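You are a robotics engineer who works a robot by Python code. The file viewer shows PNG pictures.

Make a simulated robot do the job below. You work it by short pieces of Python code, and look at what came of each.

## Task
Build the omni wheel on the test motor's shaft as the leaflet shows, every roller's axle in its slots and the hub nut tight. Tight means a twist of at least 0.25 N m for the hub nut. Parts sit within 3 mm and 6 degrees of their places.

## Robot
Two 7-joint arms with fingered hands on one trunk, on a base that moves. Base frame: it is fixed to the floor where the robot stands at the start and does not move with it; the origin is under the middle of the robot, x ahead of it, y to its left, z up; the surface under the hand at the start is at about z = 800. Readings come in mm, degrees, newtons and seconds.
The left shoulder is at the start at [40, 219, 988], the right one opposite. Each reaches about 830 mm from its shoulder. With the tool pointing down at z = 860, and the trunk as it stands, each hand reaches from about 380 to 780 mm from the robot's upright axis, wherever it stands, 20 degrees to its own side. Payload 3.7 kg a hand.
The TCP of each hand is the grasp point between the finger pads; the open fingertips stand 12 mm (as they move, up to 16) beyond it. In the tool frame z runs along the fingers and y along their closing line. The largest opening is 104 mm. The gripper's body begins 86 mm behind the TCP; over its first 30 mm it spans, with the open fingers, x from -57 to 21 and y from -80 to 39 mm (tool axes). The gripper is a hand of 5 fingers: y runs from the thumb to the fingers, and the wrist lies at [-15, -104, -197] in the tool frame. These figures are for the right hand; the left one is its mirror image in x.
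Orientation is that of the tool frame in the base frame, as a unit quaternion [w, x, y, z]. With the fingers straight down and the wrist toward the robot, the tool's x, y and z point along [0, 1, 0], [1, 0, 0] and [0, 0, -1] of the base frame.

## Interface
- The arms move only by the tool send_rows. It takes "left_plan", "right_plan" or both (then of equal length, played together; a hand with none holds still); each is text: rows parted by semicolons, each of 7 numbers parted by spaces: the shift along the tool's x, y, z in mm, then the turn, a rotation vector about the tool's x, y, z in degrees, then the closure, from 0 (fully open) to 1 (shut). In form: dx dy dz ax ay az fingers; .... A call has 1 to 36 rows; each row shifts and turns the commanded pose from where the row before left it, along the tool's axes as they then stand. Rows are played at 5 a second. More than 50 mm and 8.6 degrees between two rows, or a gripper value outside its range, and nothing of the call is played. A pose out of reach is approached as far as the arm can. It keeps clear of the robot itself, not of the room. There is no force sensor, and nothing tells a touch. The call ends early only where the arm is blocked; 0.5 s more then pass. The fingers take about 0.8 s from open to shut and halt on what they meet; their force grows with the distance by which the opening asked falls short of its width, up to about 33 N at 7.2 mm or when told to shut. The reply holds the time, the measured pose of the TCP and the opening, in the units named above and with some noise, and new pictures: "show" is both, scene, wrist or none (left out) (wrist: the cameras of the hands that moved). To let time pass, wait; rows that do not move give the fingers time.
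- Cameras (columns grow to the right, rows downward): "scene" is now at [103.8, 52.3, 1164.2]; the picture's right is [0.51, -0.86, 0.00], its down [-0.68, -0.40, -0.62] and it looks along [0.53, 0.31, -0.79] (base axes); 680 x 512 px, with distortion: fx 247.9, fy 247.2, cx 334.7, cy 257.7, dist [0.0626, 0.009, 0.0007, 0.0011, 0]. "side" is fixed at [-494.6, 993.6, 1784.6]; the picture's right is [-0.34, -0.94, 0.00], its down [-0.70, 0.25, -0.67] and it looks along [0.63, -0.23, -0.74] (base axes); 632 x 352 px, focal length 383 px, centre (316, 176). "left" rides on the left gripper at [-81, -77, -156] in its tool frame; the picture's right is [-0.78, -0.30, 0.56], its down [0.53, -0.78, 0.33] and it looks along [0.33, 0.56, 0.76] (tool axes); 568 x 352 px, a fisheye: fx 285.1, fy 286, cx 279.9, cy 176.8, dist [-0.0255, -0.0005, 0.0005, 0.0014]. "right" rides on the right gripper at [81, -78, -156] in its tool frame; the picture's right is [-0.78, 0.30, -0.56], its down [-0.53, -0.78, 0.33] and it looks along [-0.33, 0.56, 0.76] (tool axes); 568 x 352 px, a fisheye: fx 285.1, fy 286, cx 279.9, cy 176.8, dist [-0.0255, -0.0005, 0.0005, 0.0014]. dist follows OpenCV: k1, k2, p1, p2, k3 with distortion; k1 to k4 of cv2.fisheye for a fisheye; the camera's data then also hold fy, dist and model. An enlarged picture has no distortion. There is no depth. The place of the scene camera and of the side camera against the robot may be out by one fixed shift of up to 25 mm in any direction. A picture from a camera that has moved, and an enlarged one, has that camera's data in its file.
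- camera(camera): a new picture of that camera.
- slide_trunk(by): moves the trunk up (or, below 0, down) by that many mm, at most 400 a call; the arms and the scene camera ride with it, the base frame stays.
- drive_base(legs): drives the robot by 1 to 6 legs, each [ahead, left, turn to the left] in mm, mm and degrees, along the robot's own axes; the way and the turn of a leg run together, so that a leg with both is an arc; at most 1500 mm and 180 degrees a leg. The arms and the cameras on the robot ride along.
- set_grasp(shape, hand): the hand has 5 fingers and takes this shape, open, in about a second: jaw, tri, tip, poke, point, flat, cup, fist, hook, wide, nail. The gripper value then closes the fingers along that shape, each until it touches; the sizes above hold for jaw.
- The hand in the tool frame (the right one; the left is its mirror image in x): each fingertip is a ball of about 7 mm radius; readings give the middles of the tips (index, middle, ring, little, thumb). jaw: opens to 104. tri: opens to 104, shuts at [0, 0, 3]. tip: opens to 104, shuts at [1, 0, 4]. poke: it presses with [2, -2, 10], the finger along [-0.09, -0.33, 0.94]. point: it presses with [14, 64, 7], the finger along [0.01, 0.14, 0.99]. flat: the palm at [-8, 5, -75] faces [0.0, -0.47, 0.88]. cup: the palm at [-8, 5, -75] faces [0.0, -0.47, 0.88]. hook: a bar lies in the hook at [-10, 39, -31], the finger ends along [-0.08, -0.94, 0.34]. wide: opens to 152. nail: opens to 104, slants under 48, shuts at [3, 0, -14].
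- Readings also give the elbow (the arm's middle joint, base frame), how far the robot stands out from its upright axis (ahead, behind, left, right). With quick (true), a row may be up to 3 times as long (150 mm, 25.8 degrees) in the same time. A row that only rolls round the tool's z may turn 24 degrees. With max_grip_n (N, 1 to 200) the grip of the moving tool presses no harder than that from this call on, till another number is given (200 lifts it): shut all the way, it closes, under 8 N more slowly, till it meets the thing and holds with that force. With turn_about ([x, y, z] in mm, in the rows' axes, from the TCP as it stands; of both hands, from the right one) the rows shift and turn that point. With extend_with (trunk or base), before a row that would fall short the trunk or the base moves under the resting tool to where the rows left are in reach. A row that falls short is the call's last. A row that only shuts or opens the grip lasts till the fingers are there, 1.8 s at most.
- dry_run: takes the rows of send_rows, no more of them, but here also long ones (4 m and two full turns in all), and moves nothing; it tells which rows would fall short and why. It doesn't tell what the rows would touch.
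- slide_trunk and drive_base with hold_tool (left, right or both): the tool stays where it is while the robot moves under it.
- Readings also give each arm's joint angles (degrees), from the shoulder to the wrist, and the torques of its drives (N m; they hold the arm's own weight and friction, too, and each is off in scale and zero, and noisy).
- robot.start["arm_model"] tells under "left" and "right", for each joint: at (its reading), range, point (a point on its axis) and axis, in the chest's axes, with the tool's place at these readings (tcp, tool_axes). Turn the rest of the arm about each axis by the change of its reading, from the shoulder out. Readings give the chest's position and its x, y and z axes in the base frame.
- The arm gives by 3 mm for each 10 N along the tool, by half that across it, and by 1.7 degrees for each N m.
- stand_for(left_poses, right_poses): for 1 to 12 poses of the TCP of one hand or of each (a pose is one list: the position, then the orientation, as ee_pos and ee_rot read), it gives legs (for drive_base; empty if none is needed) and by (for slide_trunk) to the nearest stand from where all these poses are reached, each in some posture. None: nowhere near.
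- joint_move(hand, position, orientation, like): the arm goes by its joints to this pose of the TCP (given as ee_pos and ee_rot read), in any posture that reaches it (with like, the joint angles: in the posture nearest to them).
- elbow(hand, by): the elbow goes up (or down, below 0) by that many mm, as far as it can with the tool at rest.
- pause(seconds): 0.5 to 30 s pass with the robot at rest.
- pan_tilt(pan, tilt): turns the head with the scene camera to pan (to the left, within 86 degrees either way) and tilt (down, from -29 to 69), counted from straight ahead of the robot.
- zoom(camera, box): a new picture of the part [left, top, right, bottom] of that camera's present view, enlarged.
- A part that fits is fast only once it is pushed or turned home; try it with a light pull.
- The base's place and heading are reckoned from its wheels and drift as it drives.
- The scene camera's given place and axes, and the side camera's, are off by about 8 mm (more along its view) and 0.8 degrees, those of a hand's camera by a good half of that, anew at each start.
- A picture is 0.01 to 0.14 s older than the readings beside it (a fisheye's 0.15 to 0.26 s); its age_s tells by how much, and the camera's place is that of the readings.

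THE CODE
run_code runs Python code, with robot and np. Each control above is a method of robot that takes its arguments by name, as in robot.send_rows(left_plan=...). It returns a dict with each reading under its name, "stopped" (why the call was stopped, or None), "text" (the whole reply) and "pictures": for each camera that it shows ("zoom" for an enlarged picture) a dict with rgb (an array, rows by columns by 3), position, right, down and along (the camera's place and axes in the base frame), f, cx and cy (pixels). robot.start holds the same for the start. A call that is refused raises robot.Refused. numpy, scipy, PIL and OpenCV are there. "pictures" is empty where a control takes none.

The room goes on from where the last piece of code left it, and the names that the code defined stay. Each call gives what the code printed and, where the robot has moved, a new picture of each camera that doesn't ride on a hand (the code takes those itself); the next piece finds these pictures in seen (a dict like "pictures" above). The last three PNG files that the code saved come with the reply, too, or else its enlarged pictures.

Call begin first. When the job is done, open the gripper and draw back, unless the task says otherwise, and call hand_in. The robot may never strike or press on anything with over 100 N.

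Request:
begin()

```text
The code runs in /workdir/runs/start0.
time_s: 0.0
left_ee_pos: [377.8, 464.4, 1065.2]
left_ee_rot: [0.0, 0.707, 0.707, 0.0]
left_width: 103.6
left_shape: jaw
left_fingertips: [[-5.9, 58.0, 3.2], [11.5, 59.0, 3.6], [27.9, 60.0, 0.5], [43.2, 56.7, -19.3], [0.3, -58.5, 2.1]]
left_joint angles: [12.7, 108.6, 23.2, 94.7, 106.6, -86.5, 11.7]
left_joint torques: [4.98, 12.45, 5.01, -2.59, -0.19, 0.76, -0.01]
left_elbow: [35.0, 519.6, 1099.3]
right_ee_pos: [355.3, 52.7, 1184.4]
right_ee_rot: [0.0, 0.707, 0.708, -0.001]
right_width: 103.5
right_shape: jaw
right_fingertips: [[6.0, 57.9, 3.1], [-11.1, 59.2, 4.2], [-29.4, 59.3, 0.1], [-43.3, 57.1, -19.7], [-0.5, -59.2, 1.6]]
right_joint angles: [136.8, 2.0, -66.8, 72.7, 93.0, -115.2, 73.4]
right_joint torques: [11.04, 4.32, 2.74, -2.62, -0.81, 0.22, 0.05]
right_elbow: [249.7, -211.3, 1222.1]
trunk travel left (down, up): [-225.0, 246.0]
robot x, y, heading: [-1.7, 0.4, -0.2]
stands out: [454.0, 428.0, 586.0, 281.0]
chest position: [0.2, 0.9, 987.8]
chest axes: [[1.0, 0.0, -0.0001], [0.0, 1.0, -0.0024], [0.0001, 0.0024, 1.0]]
head pan, tilt: [30.6, 51.8]
at 0 s; pictures: scene, side
```

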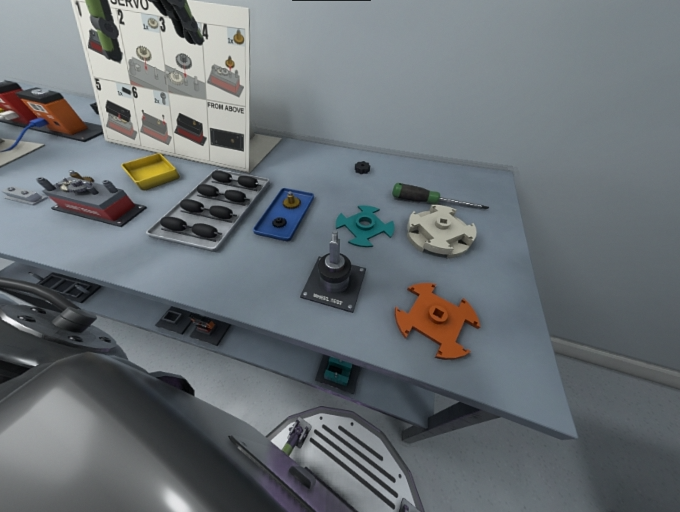

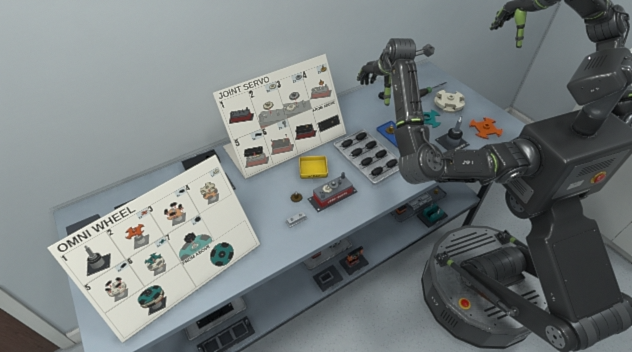

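```python
from PIL import Image
import cv2
def save(p,name):
    Image.fromarray(p['rgb'] if isinstance(p,dict) else p).save(name)
r=robot.zoom(camera='side',box=[40,150,270,345]); save(r['pictures']['zoom'],'a.png')
print(r['pictures']['zoom']['rgb'].shape, r['text'])
r=robot.zoom(camera='scene',box=[280,170,500,370]); save(r['pictures']['zoom'],'b.png')
r=robot.zoom(camera='scene',box=[130,140,330,270]); save(r['pictures']['zoom'],'c.png')
print(robot.start.keys())
print(robot.start['arm_model'])
```

```text
(352, 632, 3) 1.81 times; it has an f, cx and cy of its own
dict_keys(['stopped', 'text', 'time_s', 'left_ee_pos', 'left_ee_rot', 'left_width', 'left_shape', 'left_fingertips', 'left_joint angles', 'left_joint torques', 'left_elbow', 'right_ee_pos', 'right_ee_rot', 'right_width', 'right_shape', 'right_fingertips', 'right_joint angles', 'right_joint torques', 'right_elbow', 'trunk travel left (down, up)', 'robot x, y, heading', 'stands out', 'chest position', 'chest axes', 'head pan, tilt', 'pictures', 'arm_model'])
{'left': {'at': [12.67, 108.58, 23.24, 94.74, 106.58, -86.5, 11.72], 'range': [[-66.0, 170.0], [-23.0, 147.0], [-147.0, 147.0], [2.0, 144.0], [-164.0, 164.0], [-115.0, 115.0], [-172.0, 172.0]], 'point': [[39.9, 148.3, 0.9], [39.9, 216.8, 1.1], [33.3, 306.9, 30.9], [34.0, 514.7, 111.7], [110.6, 514.2, 169.4], [273.3, 473.4, 276.6], [306.4, 473.6, 232.6]], 'axis': [[0.0, -1.0, -0.0024], [0.9756, -0.0005, 0.2194], [0.0699, -0.9472, -0.313], [0.5761, 0.2945, -0.7625], [-0.8174, 0.2049, -0.5385], [-0.1621, -0.9787, -0.1263], [-0.6018, -0.0034, 0.7987]], 'slides': [False, False, False, False, False, False, False], 'tcp': [377.7, 459.2, 79.3], 'tool_axes': [[-0.0002, 1.0, 0.0041], [1.0, 0.0002, 0.0], [0.0, 0.0041, -1.0]]}, 'right': {'at': [136.82, 2.01, -66.79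, 72.68, 92.97, -115.19, 73.38], 'range': [[-66.0, 170.0], [-23.0, 147.0], [-147.0, 147.0], [2.0, 144.0], [-164.0, 164.0], [-115.0, 115.0], [-172.0, 172.0]], 'point': [[39.9, -152.9, 0.2], [39.9, -221.5, 0.1], [105.0, -225.0, 69.4], [251.5, -214.8, 237.1], [261.5, -139.9, 296.0], [251.5, 32.4, 395.4], [284.6, 32.6, 351.4]], 'axis': [[0.0, -1.0, -0.0024], [0.7293, 0.0016, -0.6842], [0.6838, -0.0368, 0.7288], [-0.6797, -0.3953, 0.6178], [-0.0498, 0.8653, 0.4988], [0.7661, -0.2873, 0.575], [0.6011, 0.0035, -0.7992]], 'slides': [False, False, False, False, False, False, False], 'tcp': [355.8, 48.2, 198.1], 'tool_axes': [[-0.001, 1.0, 0.0036], [1.0, 0.001, -0.0009], [-0.0009, 0.0036, -1.0]]}}
at 0 s; pictures: a.png, b.png, c.png
```

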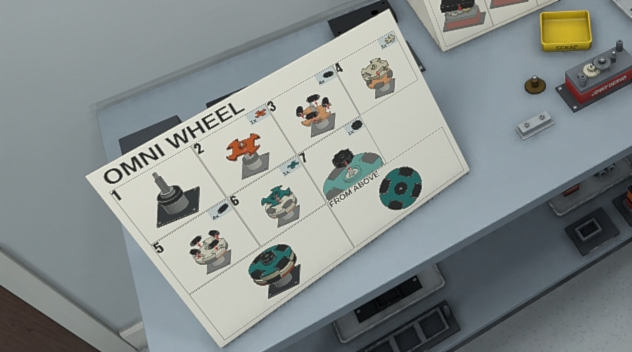

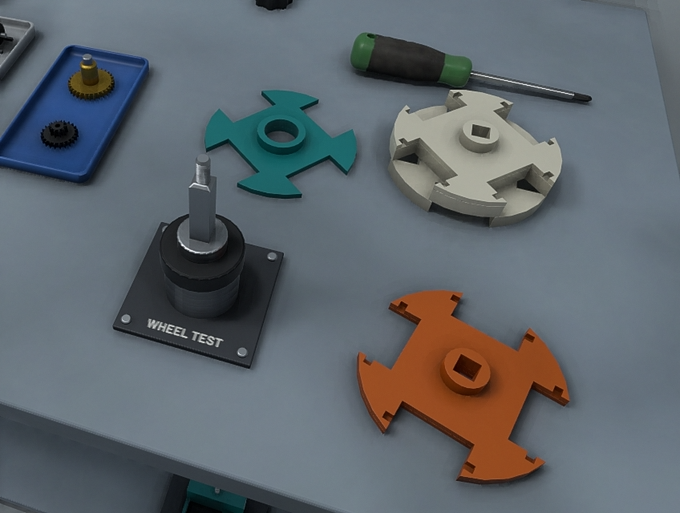

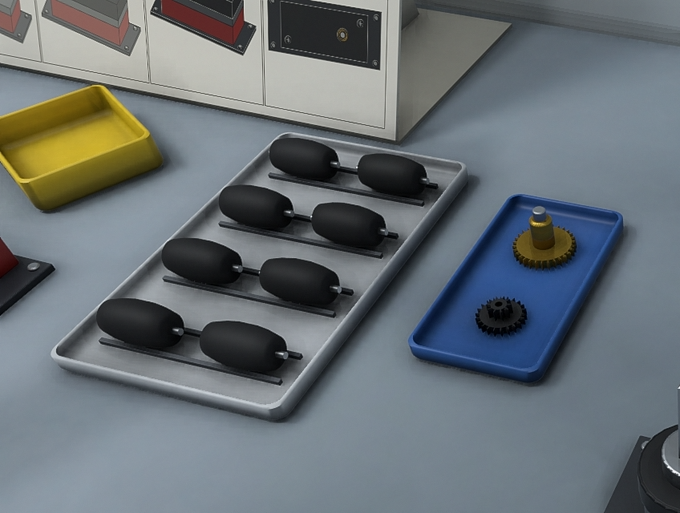

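```python
def Z(cam,box,name=None,k=1):
    r=robot.zoom(camera=cam,box=box); p=r['pictures']['zoom']
    if name:
        im=p['rgb']
        if k!=1: im=cv2.resize(im,None,fx=k,fy=k,interpolation=cv2.INTER_CUBIC)
        save(im,name)
    return p
Z('side',[70,215,175,275],'a.png',2)
Z('side',[135,170,240,230],'b.png',2)
Z('side',[85,245,190,315],'c.png',2)
```

```text
at 0 s; pictures: a.png, b.png, c.png
```

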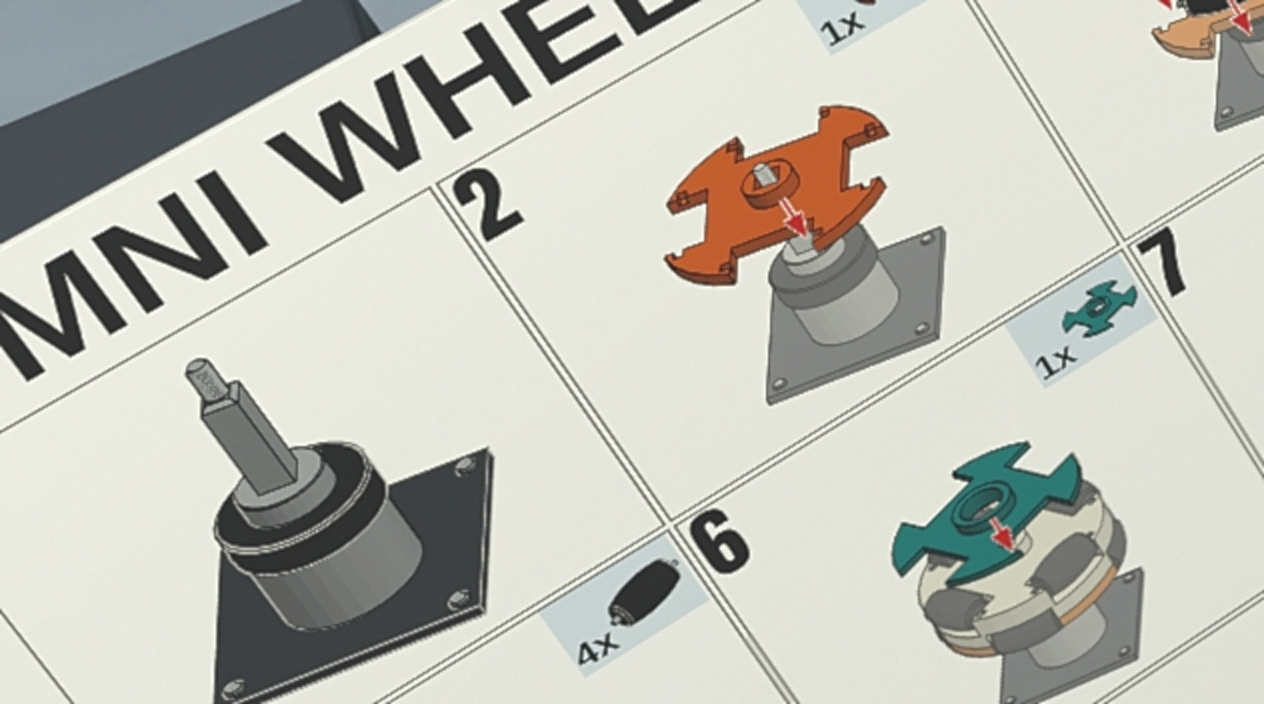

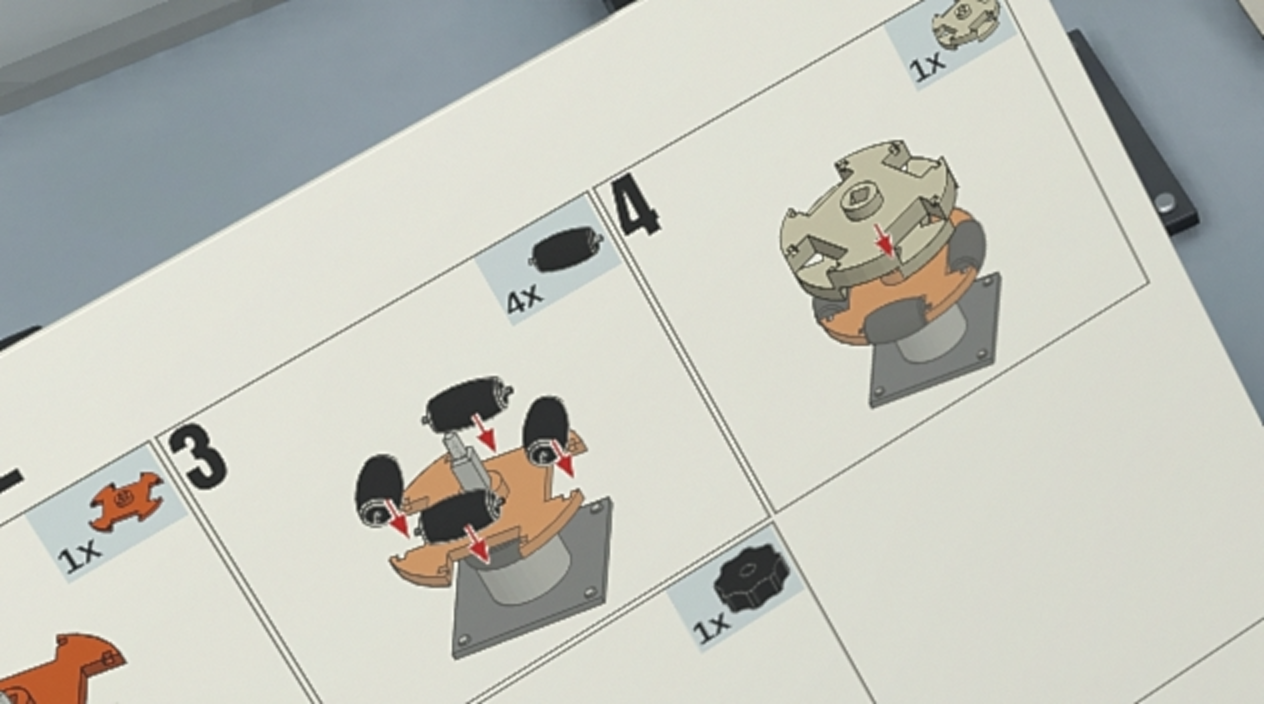

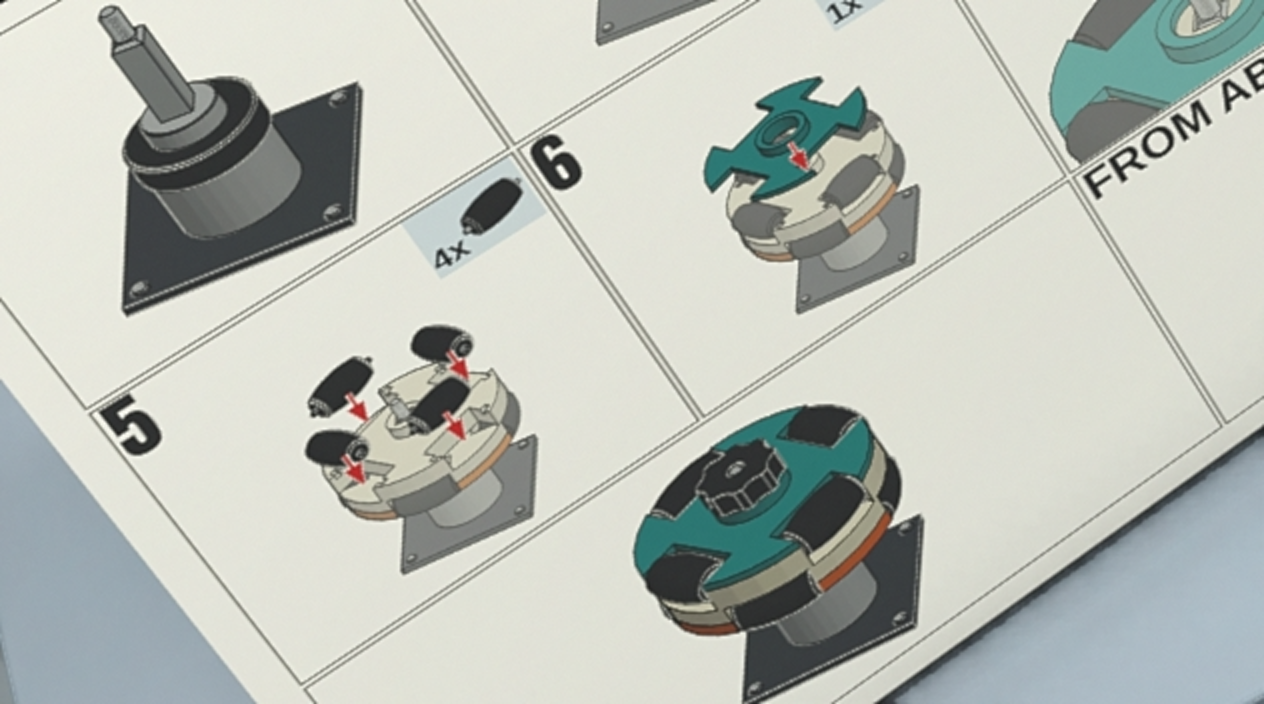

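```python
Z('side',[150,220,255,280],'a.png',2)
p=Z('scene',[400,195,490,265],'b.png',1.5)
p=Z('scene',[335,145,395,190],'c.png',1.5)
print({k:v for k,v in p.items() if k!='rgb'})
print({k:v for k,v in seen['scene'].items() if k!='rgb'} if 'scene' in seen else None)
print({k:v for k,v in robot.start['pictures']['scene'].items() if k!='rgb'})
```

```text
{'position': array([ 103.8,   52.3, 1164.2]), 'right': array([ 0.5092, -0.8607,  0.002 ]), 'down': array([-0.6765, -0.4016, -0.6173]), 'along': array([ 0.5321,  0.313 , -0.7867]), 'f': 2831.5, 'cx': -2.7, 'cy': 1278.7, 'age_s': 0.041}
{'position': array([ 103.8,   52.3, 1164.2]), 'right': array([ 0.5092, -0.8607,  0.002 ]), 'down': array([-0.6765, -0.4016, -0.6173]), 'along': array([ 0.5321,  0.313 , -0.7867]), 'f': 247.9, 'cx': 334.7, 'cy': 257.7, 'fy': 247.2, 'dist': array([0.0626, 0.009 , 0.0007, 0.0011, 0.    ]), 'model': 'radial', 'age_s': 0.041}
{'position': array([ 103.8,   52.3, 1164.2]), 'right': array([ 0.5092, -0.8607,  0.002 ]), 'down': array([-0.6765, -0.4016, -0.6173]), 'along': array([ 0.5321,  0.313 , -0.7867]), 'f': 247.9, 'cx': 334.7, 'cy': 257.7, 'fy': 247.2, 'dist': array([0.0626, 0.009 , 0.0007, 0.0011, 0.    ]), 'model': 'radial', 'age_s': 0.041}
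at 0 s; pictures: a.png, b.png, c.png
```

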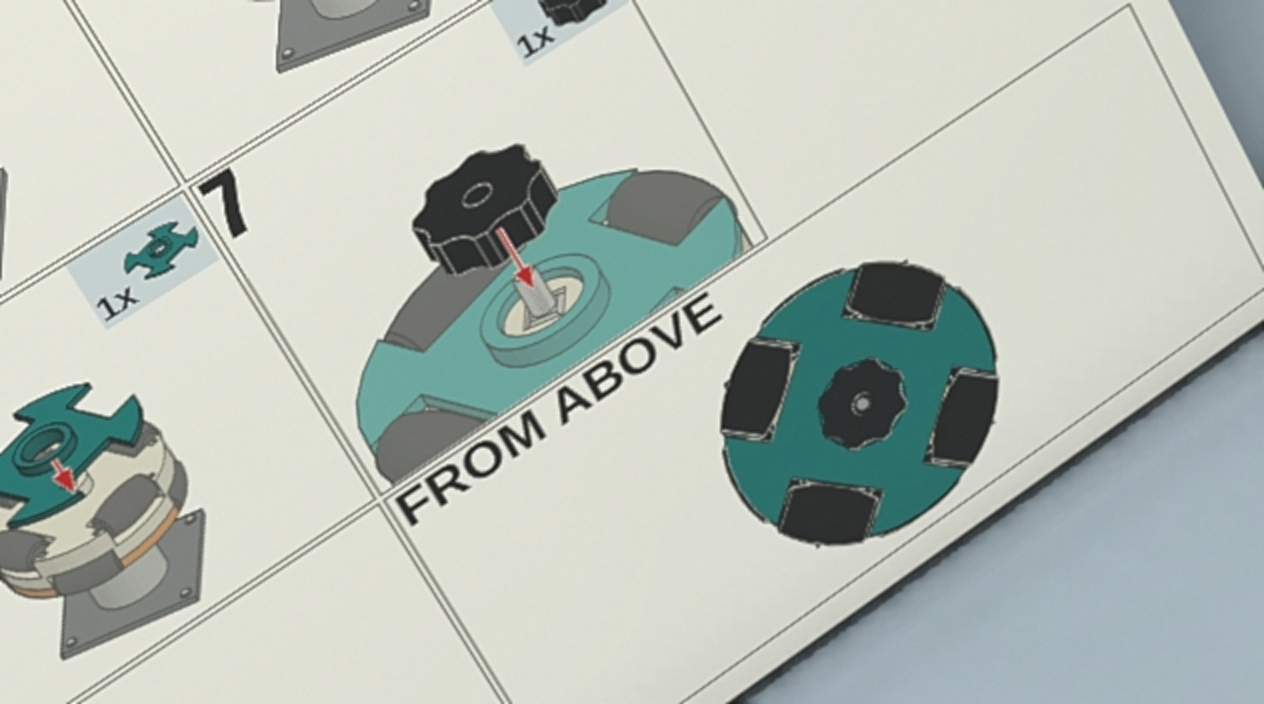

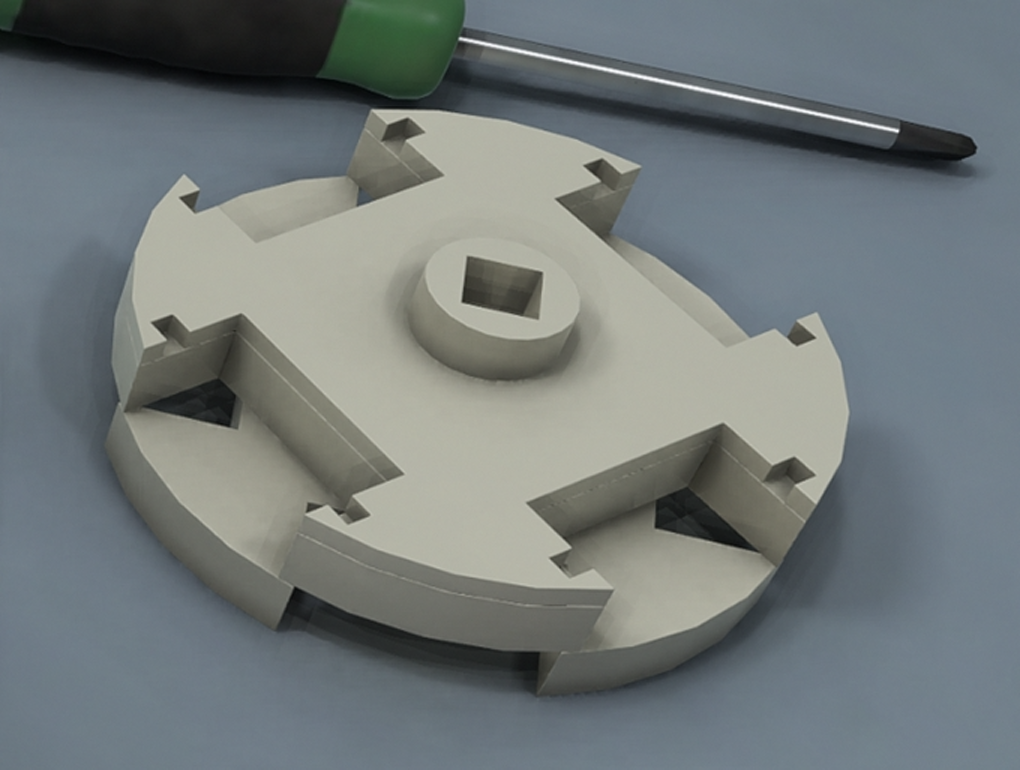

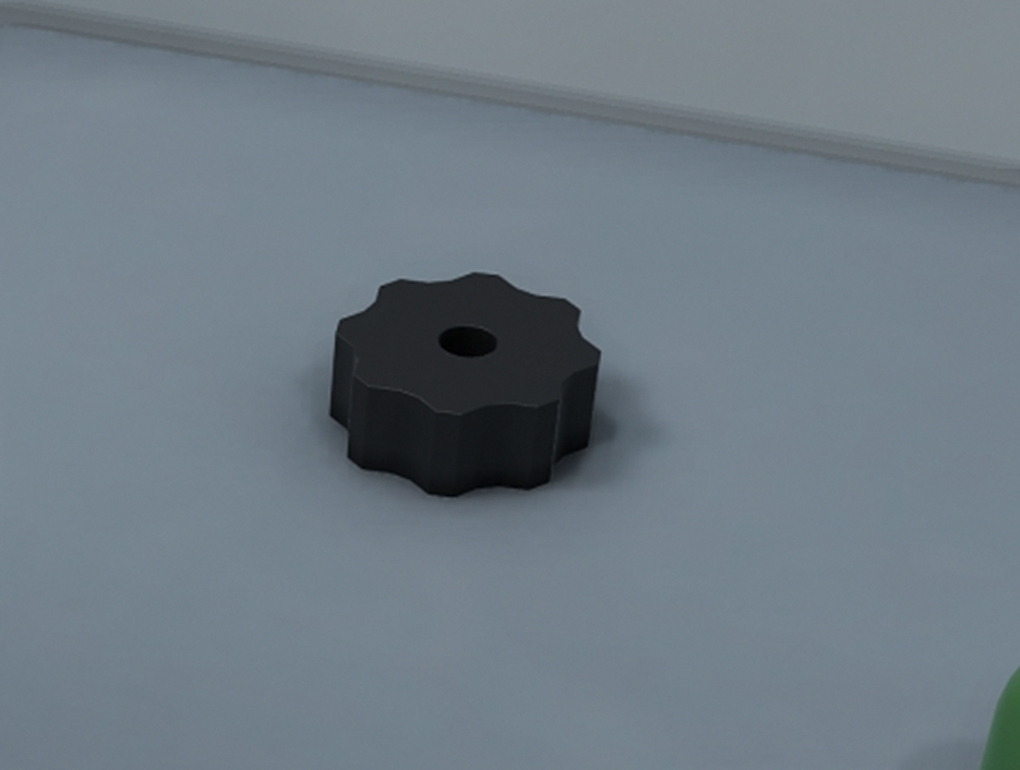

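```python
from scipy.spatial.transform import Rotation as Rot
from scipy.optimize import least_squares
np.set_printoptions(precision=2,suppress=True,linewidth=160)
def camR(p): return np.array([p['right'],p['down'],p['along']],float)
def Kmat(p): return np.array([[p['f'],0,p['cx']],[0,p.get('fy',p['f']),p['cy']],[0,0,1.]])
def ray(p,uv):
    uv=np.array(uv,float).reshape(-1,1,2)
    if 'dist' in p and p['dist'] is not None:
        if p.get('model')=='radial': n=cv2.undistortPoints(uv,Kmat(p),np.array(p['dist'],float))
        else: n=cv2.fisheye.undistortPoints(uv,Kmat(p),np.array(p['dist'],float)[:4])
        n=n.reshape(-1,2)
    else:
        n=(uv.reshape(-1,2)-[p['cx'],p['cy']])/[p['f'],p.get('fy',p['f'])]
    d=np.c_[n,np.ones(len(n))]@camR(p)
    return d/np.linalg.norm(d,axis=1)[:,None]
def onz(p,uv,z):
    d=ray(p,uv); o=np.array(p['position'],float)
    t=(z-o[2])/d[:,2]
    return (o+d*t[:,None]).squeeze()
def proj(p,X):
    X=np.array(X,float).reshape(-1,3)
    c=(X-p['position'])@camR(p).T
    if 'dist' in p and p['dist'] is not None:
        if p.get('model')=='radial': uv,_=cv2.projectPoints(c,np.zeros(3),np.zeros(3),Kmat(p),np.array(p['dist'],float))
        else: uv,_=cv2.fisheye.projectPoints(c.reshape(-1,1,3),np.zeros(3),np.zeros(3),Kmat(p),np.array(p['dist'],float)[:4])
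        return uv.reshape(-1,2).squeeze()
    return (c[:,:2]/c[:,2:]*[p['f'],p.get('fy',p['f'])]+[p['cx'],p['cy']]).squeeze()
def tri(obs):
    A=np.zeros((3,3));b=np.zeros(3)
    for p,uv in obs:
        d=ray(p,uv)[0];M=np.eye(3)-np.outer(d,d);A+=M;b+=M@p['position']
    X=np.linalg.solve(A,b)
    return X,[np.linalg.norm(np.cross(ray(p,uv)[0],X-p['position'])) for p,uv in obs]
S0=robot.start['pictures']['scene']
for n,uv,z in [('motor base',(334,290),804),('shaft top',(335,234),900),('orange',(439,314),815),('cream',(443,221),830),('teal',(366,222),808),('nut',(362,165),815),('r1',(172,224),812),('r2',(204,231),812),('r8',(247,182),812),('corner',(577,437),800),('far corner',(514,171),800)]:
    print(n,onz(S0,uv,z))
pO=Z('scene',[385,275,495,365],'a.png',1.5)
pM=Z('scene',[285,225,385,315],'b.png',1.5)
pT=Z('scene',[325,195,405,255],'c.png',1.5)
```

```text
motor base [287.53 161.55 804.  ]
shaft top [320.79 179.57 900.  ]
orange [327.22   1.9  815.  ]
cream [512.55  52.9  830.  ]
teal [458.06 186.35 808.  ]
nut [629.73 283.29 815.  ]
r1 [251.7  509.86 812.  ]
r2 [269.61 443.59 812.  ]
r8 [431.46 483.54 812.  ]
corner [ 268.07 -167.65  800.  ]
far corner [806.4  -41.58 800.  ]
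at 0 s; pictures: a.png, b.png, c.png
```

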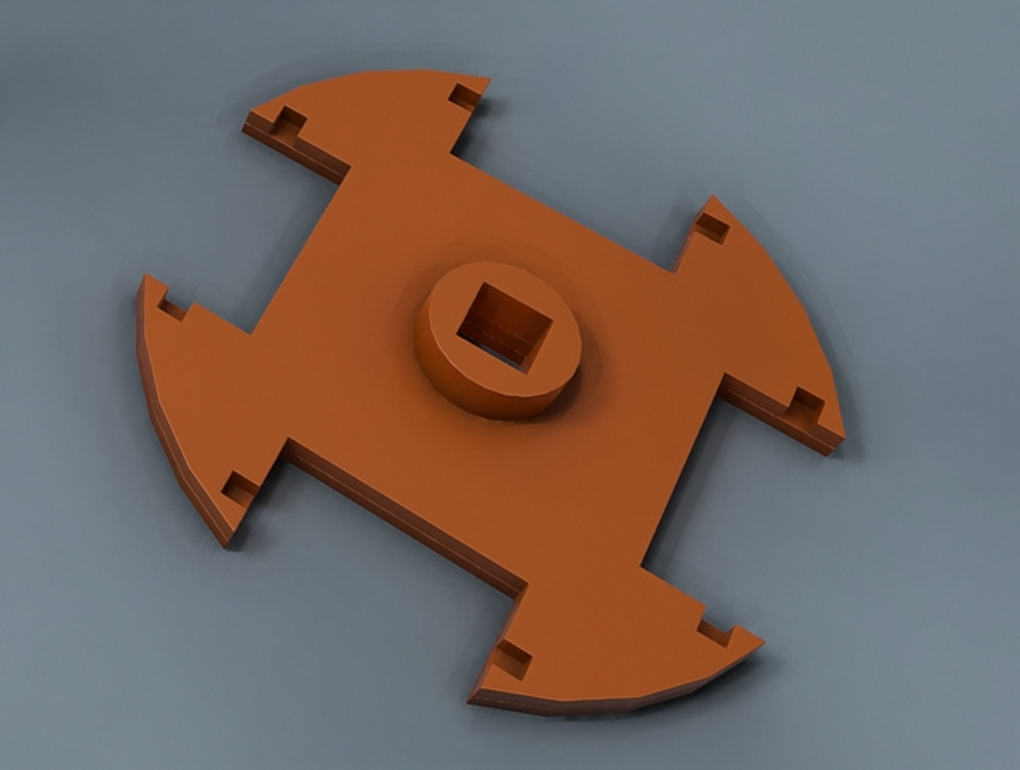

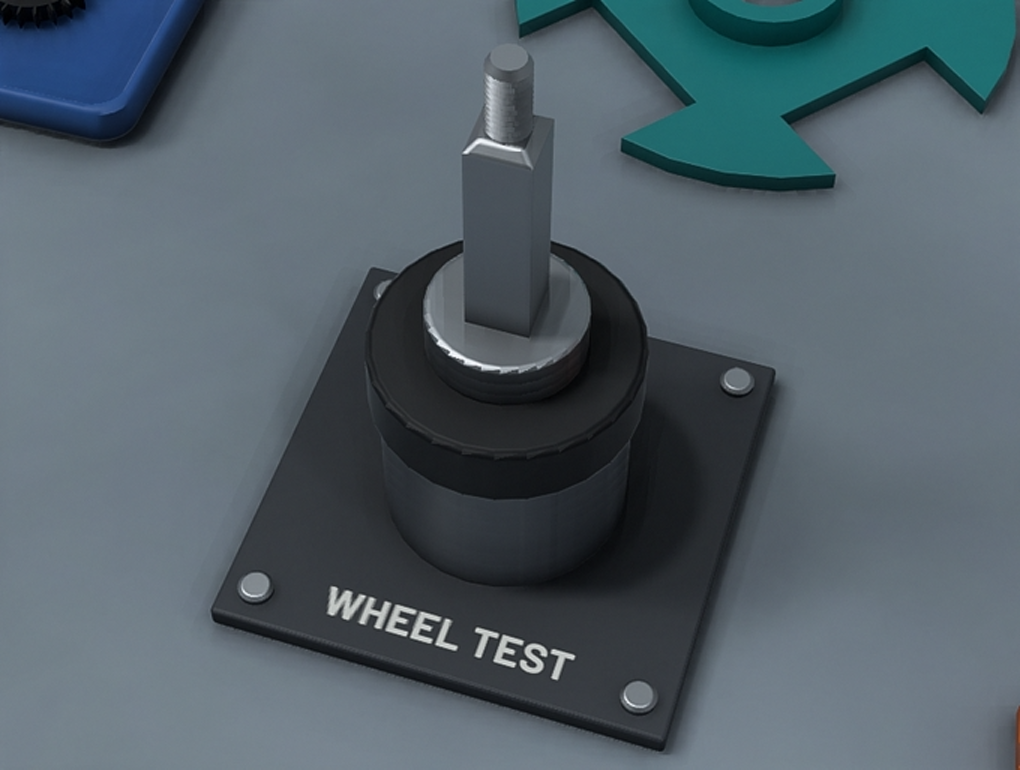

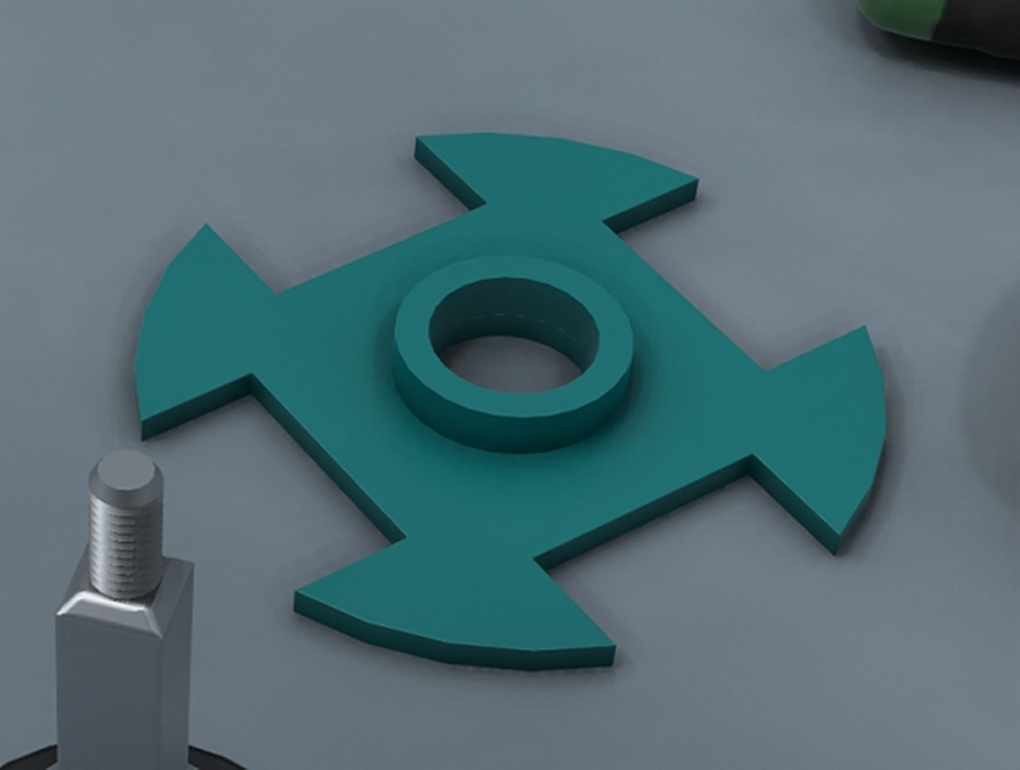

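```python
def m(p,uvs,z,k=1.5): return onz(p,(np.array(uvs,float)+0.5)/k-0.5,z)
P=m(pO,[(350,167),(452,153),(675,274),(724,373),(641,566),(527,583),(289,438),(251,333)],806)
print(P, P.mean(0)); print(np.linalg.norm(P-np.roll(P,-1,0),axis=1))
T=m(pO,[(249,111),(491,78),(713,196),(846,438),(766,642),(475,690),(231,536),(146,273)],806)
print(T,T.mean(0),np.linalg.norm(T-T.mean(0),axis=1),np.linalg.norm(T-np.roll(T,-1,0),axis=1))
H=m(pO,[(484,282),(553,320),(527,374),(457,333)],815);print(H,H.mean(0),np.linalg.norm(H-np.roll(H,-1,0),axis=1))
print(m(pO,[(428,325),(582,342)],815))
S=m(pO,[(448,98),(458,83),(482,95),(473,111)],806);print('slot',S,np.linalg.norm(S-np.roll(S,-1,0),axis=1))
B=m(pM,[(211,609),(372,267),(775,367),(665,740)],804);print(B,B.mean(0),np.linalg.norm(B-np.roll(B,-1,0),axis=1))
for z in [890,895,900,905,910]: print(z,m(pM,[(509,57)],z))
Q=m(pT,[(486,204),(603,220),(766,371),(752,454),(534,558),(405,538),(252,373),(275,294)],804);print(Q,Q.mean(0),np.linalg.norm(Q-np.roll(Q,-1,0),axis=1))
for c in ['left','right']:
    r=robot.camera(camera=c); p=r['pictures'][c]; save(cv2.resize(p['rgb'],None,fx=2,fy=2,interpolation=cv2.INTER_CUBIC),c+'.png'); print({k:v for k,v in p.items() if k!='rgb'})
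print(r.keys(), r['text'])
```

```text
[[351.74  36.96 806.  ]
 [364.7   21.13 806.  ]
 [360.57 -22.06 806.  ]
 [345.22 -34.45 806.  ]
 [302.47 -30.6  806.  ]
 [289.79 -14.85 806.  ]
 [293.84  28.35 806.  ]
 [309.42  41.12 806.  ]] [327.22   3.2  806.  ]
[20.46 43.39 19.72 42.93 20.22 43.38 20.14 42.53]
[[353.73  57.96 806.  ]
 [385.23  19.65 806.  ]
 [380.75 -24.22 806.  ]
 [343.69 -55.76 806.  ]
 [300.21 -51.63 806.  ]
 [268.08 -12.54 806.  ]
 [272.05  30.83 806.  ]
 [310.94  62.02 806.  ]] [326.84   3.29 806.  ] [60.93 60.64 60.53 61.41 61.04 60.85 61.32 60.84] [49.59 44.1  48.66 43.67 50.61 43.55 49.85 42.98]
[[335.01   8.92 815.  ]
 [333.95  -3.8  815.  ]
 [321.44  -2.75 815.  ]
 [322.81  10.1  815.  ]] [328.3    3.12 815.  ] [12.76 12.56 12.92 12.26]
[[321.7   14.98 815.  ]
 [332.36  -9.37 815.  ]]
slot [[376.4   25.54 806.  ]
 [380.78  24.89 806.  ]
 [380.47  20.02 806.  ]
 [375.98  20.45 806.  ]] [4.43 4.88 4.51 5.1 ]
[[249.03 203.8  804.  ]
 [335.53 222.83 804.  ]
 [356.12 135.78 804.  ]
 [269.4  115.74 804.  ]] [302.52 169.54 804.  ] [88.57 89.45 89.01 90.38]
890 [333.15 187.12 890.  ]
895 [328.97 184.66 895.  ]
900 [324.79 182.2  900.  ]
905 [320.6  179.74 905.  ]
910 [316.42 177.29 910.  ]
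[[489.71 208.67 804.  ]
 [496.18 189.92 804.  ]
 [476.76 151.75 804.  ]
 [458.39 146.16 804.  ]
 [420.8  165.96 804.  ]
 [414.39 184.91 804.  ]
 [433.95 222.87 804.  ]
 [452.07 228.64 804.  ]] [455.28 187.36 804.  ] [19.84 42.83 19.19 42.49 20.01 42.7  19.02 42.61]
{'position': array([ 300.6,  383.4, 1217.8]), 'right': array([-0.3 , -0.78, -0.56]), 'down': array([-0.78,  0.53, -0.33]), 'along': array([ 0.56,  0.33, -0.76]), 'f': 285.1, 'cx': 279.9, 'cy': 176.8, 'fy': 286.0, 'dist': array([-0.03, -0.  ,  0.  ,  0.  ]), 'model': 'fisheye', 'age_s': 0.212}
{'position': array([ 278.7,  134.6, 1340.5]), 'right': array([ 0.3 , -0.77,  0.56]), 'down': array([-0.78, -0.54, -0.33]), 'along': array([ 0.56, -0.33, -0.76]), 'f': 285.1, 'cx': 279.9, 'cy': 176.8, 'fy': 286.0, 'dist': array([-0.03, -0.  ,  0.  ,  0.  ]), 'model': 'fisheye', 'age_s': 0.2}
dict_keys(['stopped', 'text', 'taken', 'pictures']) taken
at 0 s; pictures: left.png, right.png
```

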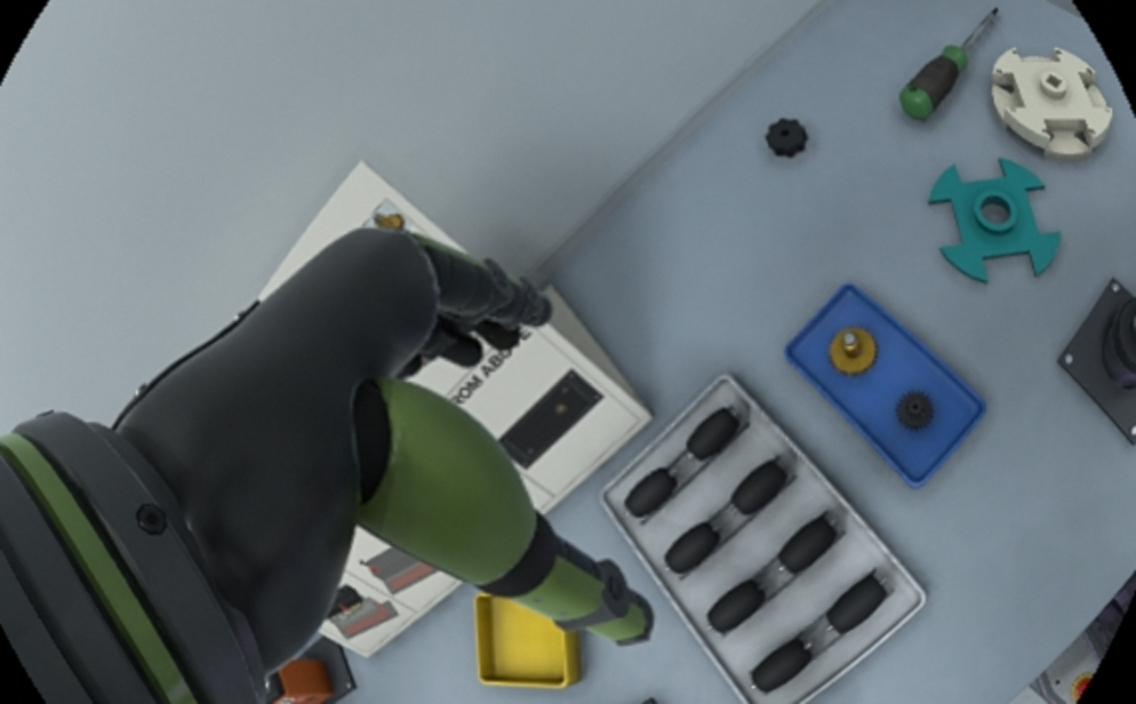

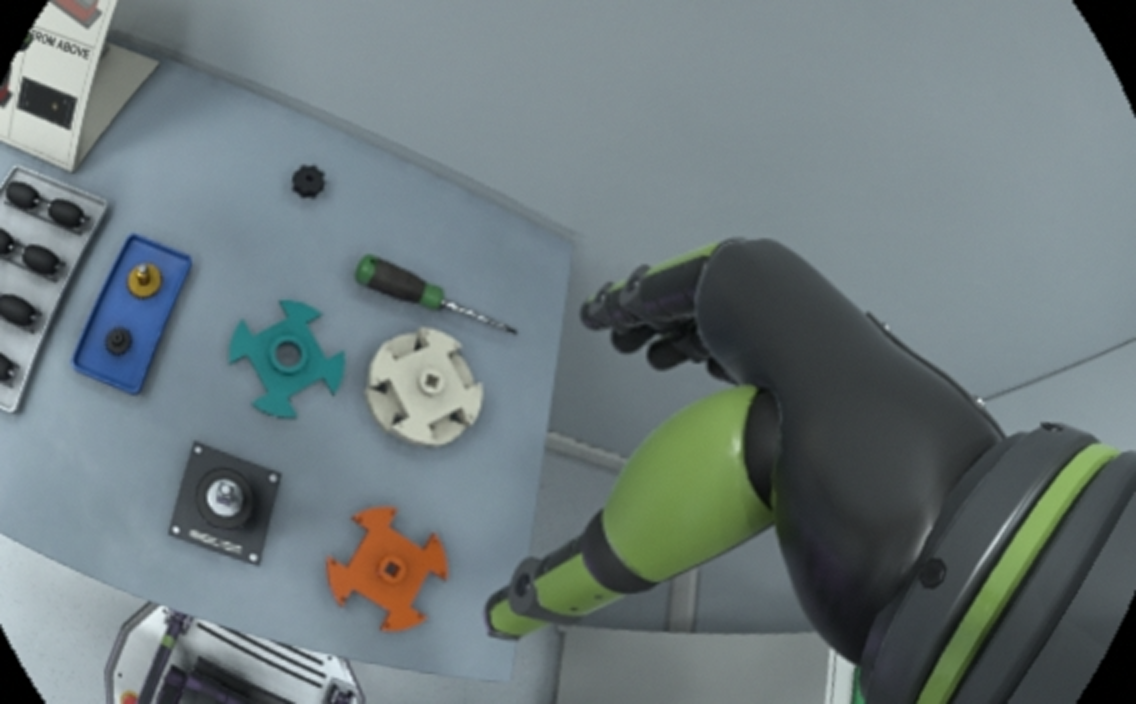

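```python
import time
AM=robot.start['arm_model']
def fk(h,q,full=False):
    a=AM[h];R=np.eye(3);t=np.zeros(3);pts=[];axs=[]
    for i in range(7):
        p=np.array(a['point'][i]);ax=np.array(a['axis'][i]);ax=ax/np.linalg.norm(ax)
        pts.append(R@p+t);axs.append(R@ax)
        Ri=Rot.from_rotvec(ax*np.radians(q[i]-a['at'][i])).as_matrix()
        t=R@(p-Ri@p)+t;R=R@Ri
    P=R@np.array(a['tcp'])+t;Rt=R@np.array(a['tool_axes']).T
    return (P,Rt,np.array(pts),np.array(axs)) if full else (P,Rt)
def ik(h,P,R,q0,margin=3,it=80):
    rg=np.array(AM[h]['range']);lo=rg[:,0]+margin;hi=rg[:,1]-margin
    q=np.clip(np.array(q0,float),lo,hi)
    for k in range(it):
        p,r,pts,axs=fk(h,q,True)
        e=np.r_[P-p,200*Rot.from_matrix(R@r.T).as_rotvec()]
        if np.linalg.norm(e)<0.3: break
        J=np.r_[np.cross(axs,p-pts).T,200*axs.T]
        act=np.ones(7,bool)
        for _ in range(3):
            Jm=J*act
            dq=Jm.T@np.linalg.solve(Jm@Jm.T+100*np.eye(6),e)
            bad=((q<=lo+1e-6)&(dq<0))|((q>=hi-1e-6)&(dq>0))
            if not bad.any():break
            act&=~bad
        dq=np.degrees(dq);dq*=min(1,20/np.abs(dq).max())
        q=np.clip(q+dq,lo,hi)
    return q,np.linalg.norm(e)
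def Rdown(yaw,tilt=0):
    # tool y (thumb->fingers) points along heading yaw; tilt about tool x
    R0=np.array([[0,1,0],[1,0,0],[0,0,-1.]]).T
    return Rot.from_euler('z',yaw,degrees=True).as_matrix()@R0@Rot.from_euler('x',tilt,degrees=True).as_matrix()
def yawrange(h,P):
    q0=np.array([10,70,0,90,90,-60,0.])
    y0=30 if h=='right' else -30
    q,e=ik(h,P,Rdown(y0),q0,it=200)
    if e>1: return None
    out=[]
    for s in (-1,1):
        qq=q.copy();y=y0
        while abs(y-y0)<200:
            qq,e=ik(h,P,Rdown(y+s*10),qq,it=30)
            if e>1:break
            y+=s*10
        out.append(y)
    return out,q.round()
t=time.time()
for dz in (-110,-200):
  for P in [(430,0),(500,0),(580,0),(500,-100),(580,-100),(680,-100),(500,-200),(500,100),(780,0)]:
    print(dz,P,yawrange('right',np.array([*P,dz])))
print(time.time()-t)
```

```text
-110 (430, 0) ([-120, 220], array([  71.,   17.,  -51.,  117.,   53., -105.,   47.]))
-110 (500, 0) ([-100, 160], array([ 72.,  16., -51., 102.,  51., -98.,  36.]))
-110 (580, 0) ([-70, 110], array([ 76.,  11., -51.,  81.,  51., -89.,  23.]))
-110 (500, -100) ([-130, 170], array([ 68.,  30., -43., 108.,  59., -97.,  28.]))
-110 (580, -100) ([-100, 120], array([ 73.,  25., -45.,  88.,  57., -90.,  16.]))
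-110 (680, -100) ([-50, 60], array([ 82.,  13., -46.,  52.,  56., -79.,  -2.]))
-110 (500, -200) ([-140, 170], array([ 63.,  44., -35., 108.,  67., -94.,  17.]))
-110 (500, 100) ([-50, 130], array([ 76.,   0., -56.,  89.,  46., -96.,  40.]))
-110 (780, 0) None
-200 (430, 0) ([-110, 230], array([ 57.,  19., -55., 119.,  41., -98.,  43.]))
-200 (500, 0) ([-120, 170], array([ 60.,  17., -53., 104.,  42., -90.,  34.]))
-200 (580, 0) ([-80, 110], array([ 66.,  13., -53.,  83.,  45., -81.,  23.]))
-200 (500, -100) ([-130, 200], array([ 55.,  32., -45., 110.,  50., -88.,  26.]))
-200 (580, -100) ([-110, 120], array([ 62.,  26., -47.,  90.,  51., -81.,  15.]))
-200 (680, -100) ([-60, 60], array([ 72.,  14., -47.,  55.,  53., -71.,  -2.]))
-200 (500, -200) ([-130, 200], array([ 49.,  46., -36., 111.,  60., -83.,  15.]))
-200 (500, 100) ([-50, 140], array([ 64.,   2., -59.,  91.,  36., -89.,  39.]))
-200 (780, 0) None
3.2630202770233154
at 0 s; pictures: none, as the robot has not moved
```

```python
r=robot.drive_base(legs=[[-137,72,0],[0,0,12.5]]); print(r['text'])
r=robot.pan_tilt(pan=0,tilt=42); print(r['text'])
```

```text
time_s: 2.5
left_ee_pos: [131.0, 605.8, 1063.6]
left_ee_rot: [0.0, 0.623, 0.782, 0.0]
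left_width: 103.6
left_shape: jaw
left_fingertips: [[-5.9, 58.0, 3.2], [11.5, 59.0, 3.6], [27.9, 60.0, 0.5], [43.2, 56.7, -19.3], [0.3, -58.5, 2.1]]
left_joint angles: [12.7, 108.5, 23.2, 94.7, 106.6, -86.5, 11.7]
left_joint torques: [5.23, 12.6, 5.1, -2.75, -0.09, 0.77, 0.1]
left_elbow: [-217.1, 584.1, 1097.2]
right_ee_pos: [200.1, 202.5, 1185.6]
right_ee_rot: [0.001, 0.624, 0.781, -0.002]
right_width: 103.8
right_shape: jaw
right_fingertips: [[6.0, 57.9, 3.1], [-11.1, 59.2, 4.2], [-29.4, 59.3, 0.1], [-43.3, 57.1, -19.7], [-0.5, -59.2, 1.6]]
right_joint angles: [136.8, 1.9, -66.8, 72.6, 93.0, -115.2, 73.4]
right_joint torques: [11.18, 4.98, 2.79, -2.33, -0.81, 0.2, 0.05]
right_elbow: [158.1, -81.8, 1222.3]
trunk travel left (down, up): [-225.0, 246.0]
robot x, y, heading: [-136.2, 68.6, 12.8]
stands out: [454.0, 428.0, 587.0, 281.0]
chest position: [-134.3, 72.0, 988.3]
chest axes: [[0.9753, 0.2208, 0.0], [-0.2208, 0.9753, -0.0027], [-0.0006, 0.0027, 1.0]]
head pan, tilt: [30.6, 51.8]
time_s: 3.9
left_ee_pos: [131.2, 605.3, 1063.9]
left_ee_rot: [0.0, 0.623, 0.782, 0.0]
left_width: 103.6
left_shape: jaw
left_fingertips: [[-5.9, 58.0, 3.2], [11.5, 59.0, 3.6], [27.9, 60.0, 0.5], [43.2, 56.7, -19.3], [0.3, -58.5, 2.1]]
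left_joint angles: [12.7, 108.6, 23.2, 94.7, 106.6, -86.5, 11.7]
left_joint torques: [5.41, 12.14, 4.49, -2.47, -0.19, 0.76, 0.0]
left_elbow: [-217.1, 584.1, 1097.2]
right_ee_pos: [200.0, 201.0, 1185.3]
right_ee_rot: [0.0, 0.624, 0.781, -0.002]
right_width: 103.8
right_shape: jaw
right_fingertips: [[6.0, 57.9, 3.1], [-11.1, 59.2, 4.2], [-29.4, 59.3, 0.1], [-43.3, 57.1, -19.7], [-0.5, -59.2, 1.6]]
right_joint angles: [136.8, 2.0, -66.8, 72.7, 93.0, -115.2, 73.4]
right_joint torques: [10.99, 4.22, 2.74, -2.64, -0.84, 0.22, 0.05]
right_elbow: [158.1, -81.8, 1222.3]
trunk travel left (down, up): [-225.0, 246.0]
robot x, y, heading: [-136.2, 68.7, 12.8]
stands out: [454.0, 428.0, 586.0, 281.0]
chest position: [-134.2, 71.7, 988.3]
chest axes: [[0.9753, 0.2208, -0.0001], [-0.2208, 0.9753, -0.0023], [-0.0004, 0.0023, 1.0]]
head pan, tilt: [0.1, 42.1]
at 4 s; pictures: scene, side
```

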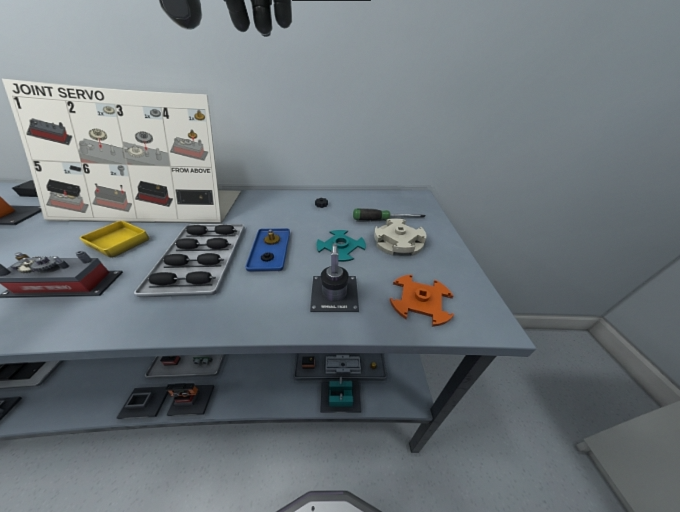

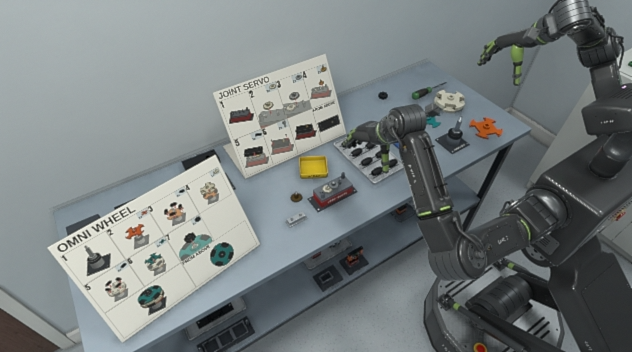

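```python
def q2R(q): return Rot.from_quat([q[1],q[2],q[3],q[0]]).as_matrix()
def R2q(R):
    q=Rot.from_matrix(R).as_quat(); return [float(q[3]),float(q[0]),float(q[1]),float(q[2])]
LAST={}
def upd(r):
    if 'left_ee_pos' in r: LAST.update({k:v for k,v in r.items() if k not in('pictures',)})
    return r
rs=[upd(robot.pause(seconds=0.5)) for i in range(12)]
for h in ('left','right'):
    print(np.array([r[h+'_ee_pos'] for r in rs]).T); print(np.array([r[h+'_ee_rot'] for r in rs]).T.round(5).tolist())
print(np.array([r['chest position'] for r in rs]).T)
ps=[robot.camera(camera='right')['pictures']['right'] for i in range(4)]
for p in ps: print(p['position'],p['right'].tolist(),p['along'].tolist())
```

```text
[[ 131.2  132.3  132.3  132.3  132.3  132.3  132.3  132.3  132.3  132.3  132.3  132.3]
 [ 605.3  605.3  605.3  605.3  605.4  605.3  605.3  605.3  605.3  605.3  605.3  605.3]
 [1063.9 1063.2 1063.2 1063.2 1063.2 1063.2 1063.2 1063.2 1063.2 1063.2 1063.2 1063.2]]
[[0.0, 0.0, 0.0, 0.0, 0.0, 0.0, 0.0, 0.0, 0.0, 0.0, 0.0, 0.0], [0.623, 0.623, 0.623, 0.623, 0.623, 0.623, 0.623, 0.623, 0.623, 0.623, 0.623, 0.623], [0.782, 0.782, 0.782, 0.782, 0.782, 0.782, 0.782, 0.782, 0.782, 0.782, 0.782, 0.782], [0.0, 0.0, 0.0, 0.0, 0.0, 0.0, 0.0, 0.0, 0.0, 0.0, 0.0, 0.0]]
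[[ 200.   200.   200.   200.   200.   200.   200.   200.   200.   200.   200.   200. ]
 [ 201.   201.   201.   201.   201.   201.   201.   201.   201.   201.   201.   201. ]
 [1185.3 1185.3 1185.3 1185.3 1185.3 1185.3 1185.3 1185.3 1185.3 1185.3 1185.3 1185.3]]
[[0.0, 0.0, 0.0, 0.0, 0.0, 0.0, 0.0, 0.0, 0.0, 0.0, 0.0, 0.0], [0.624, 0.624, 0.624, 0.624, 0.624, 0.624, 0.624, 0.624, 0.624, 0.624, 0.624, 0.624], [0.781, 0.781, 0.781, 0.781, 0.781, 0.781, 0.781, 0.781, 0.781, 0.781, 0.781, 0.781], [-0.002, -0.002, -0.002, -0.002, -0.002, -0.002, -0.002, -0.002, -0.002, -0.002, -0.002, -0.002]]
[[-134.2 -134.2 -134.2 -134.2 -134.2 -134.2 -134.2 -134.2 -134.2 -134.2 -134.2 -134.2]
 [  71.7   71.7   71.7   71.7   71.7   71.7   71.7   71.7   71.7   71.7   71.7   71.7]
 [ 988.3  988.3  988.3  988.3  988.3  988.3  988.3  988.3  988.3  988.3  988.3  988.3]]
[ 106.   263.3 1341.7] [0.4614, -0.6892, 0.5586] [0.6162, -0.204, -0.7606]
[ 106.   263.3 1341.7] [0.4614, -0.6892, 0.5586] [0.6162, -0.204, -0.7606]
[ 106.   263.3 1341.7] [0.4614, -0.6892, 0.5586] [0.6162, -0.204, -0.7606]
[ 106.   263.3 1341.7] [0.4614, -0.6892, 0.5586] [0.6162, -0.204, -0.7606]
at 10 s; pictures: scene, side
```

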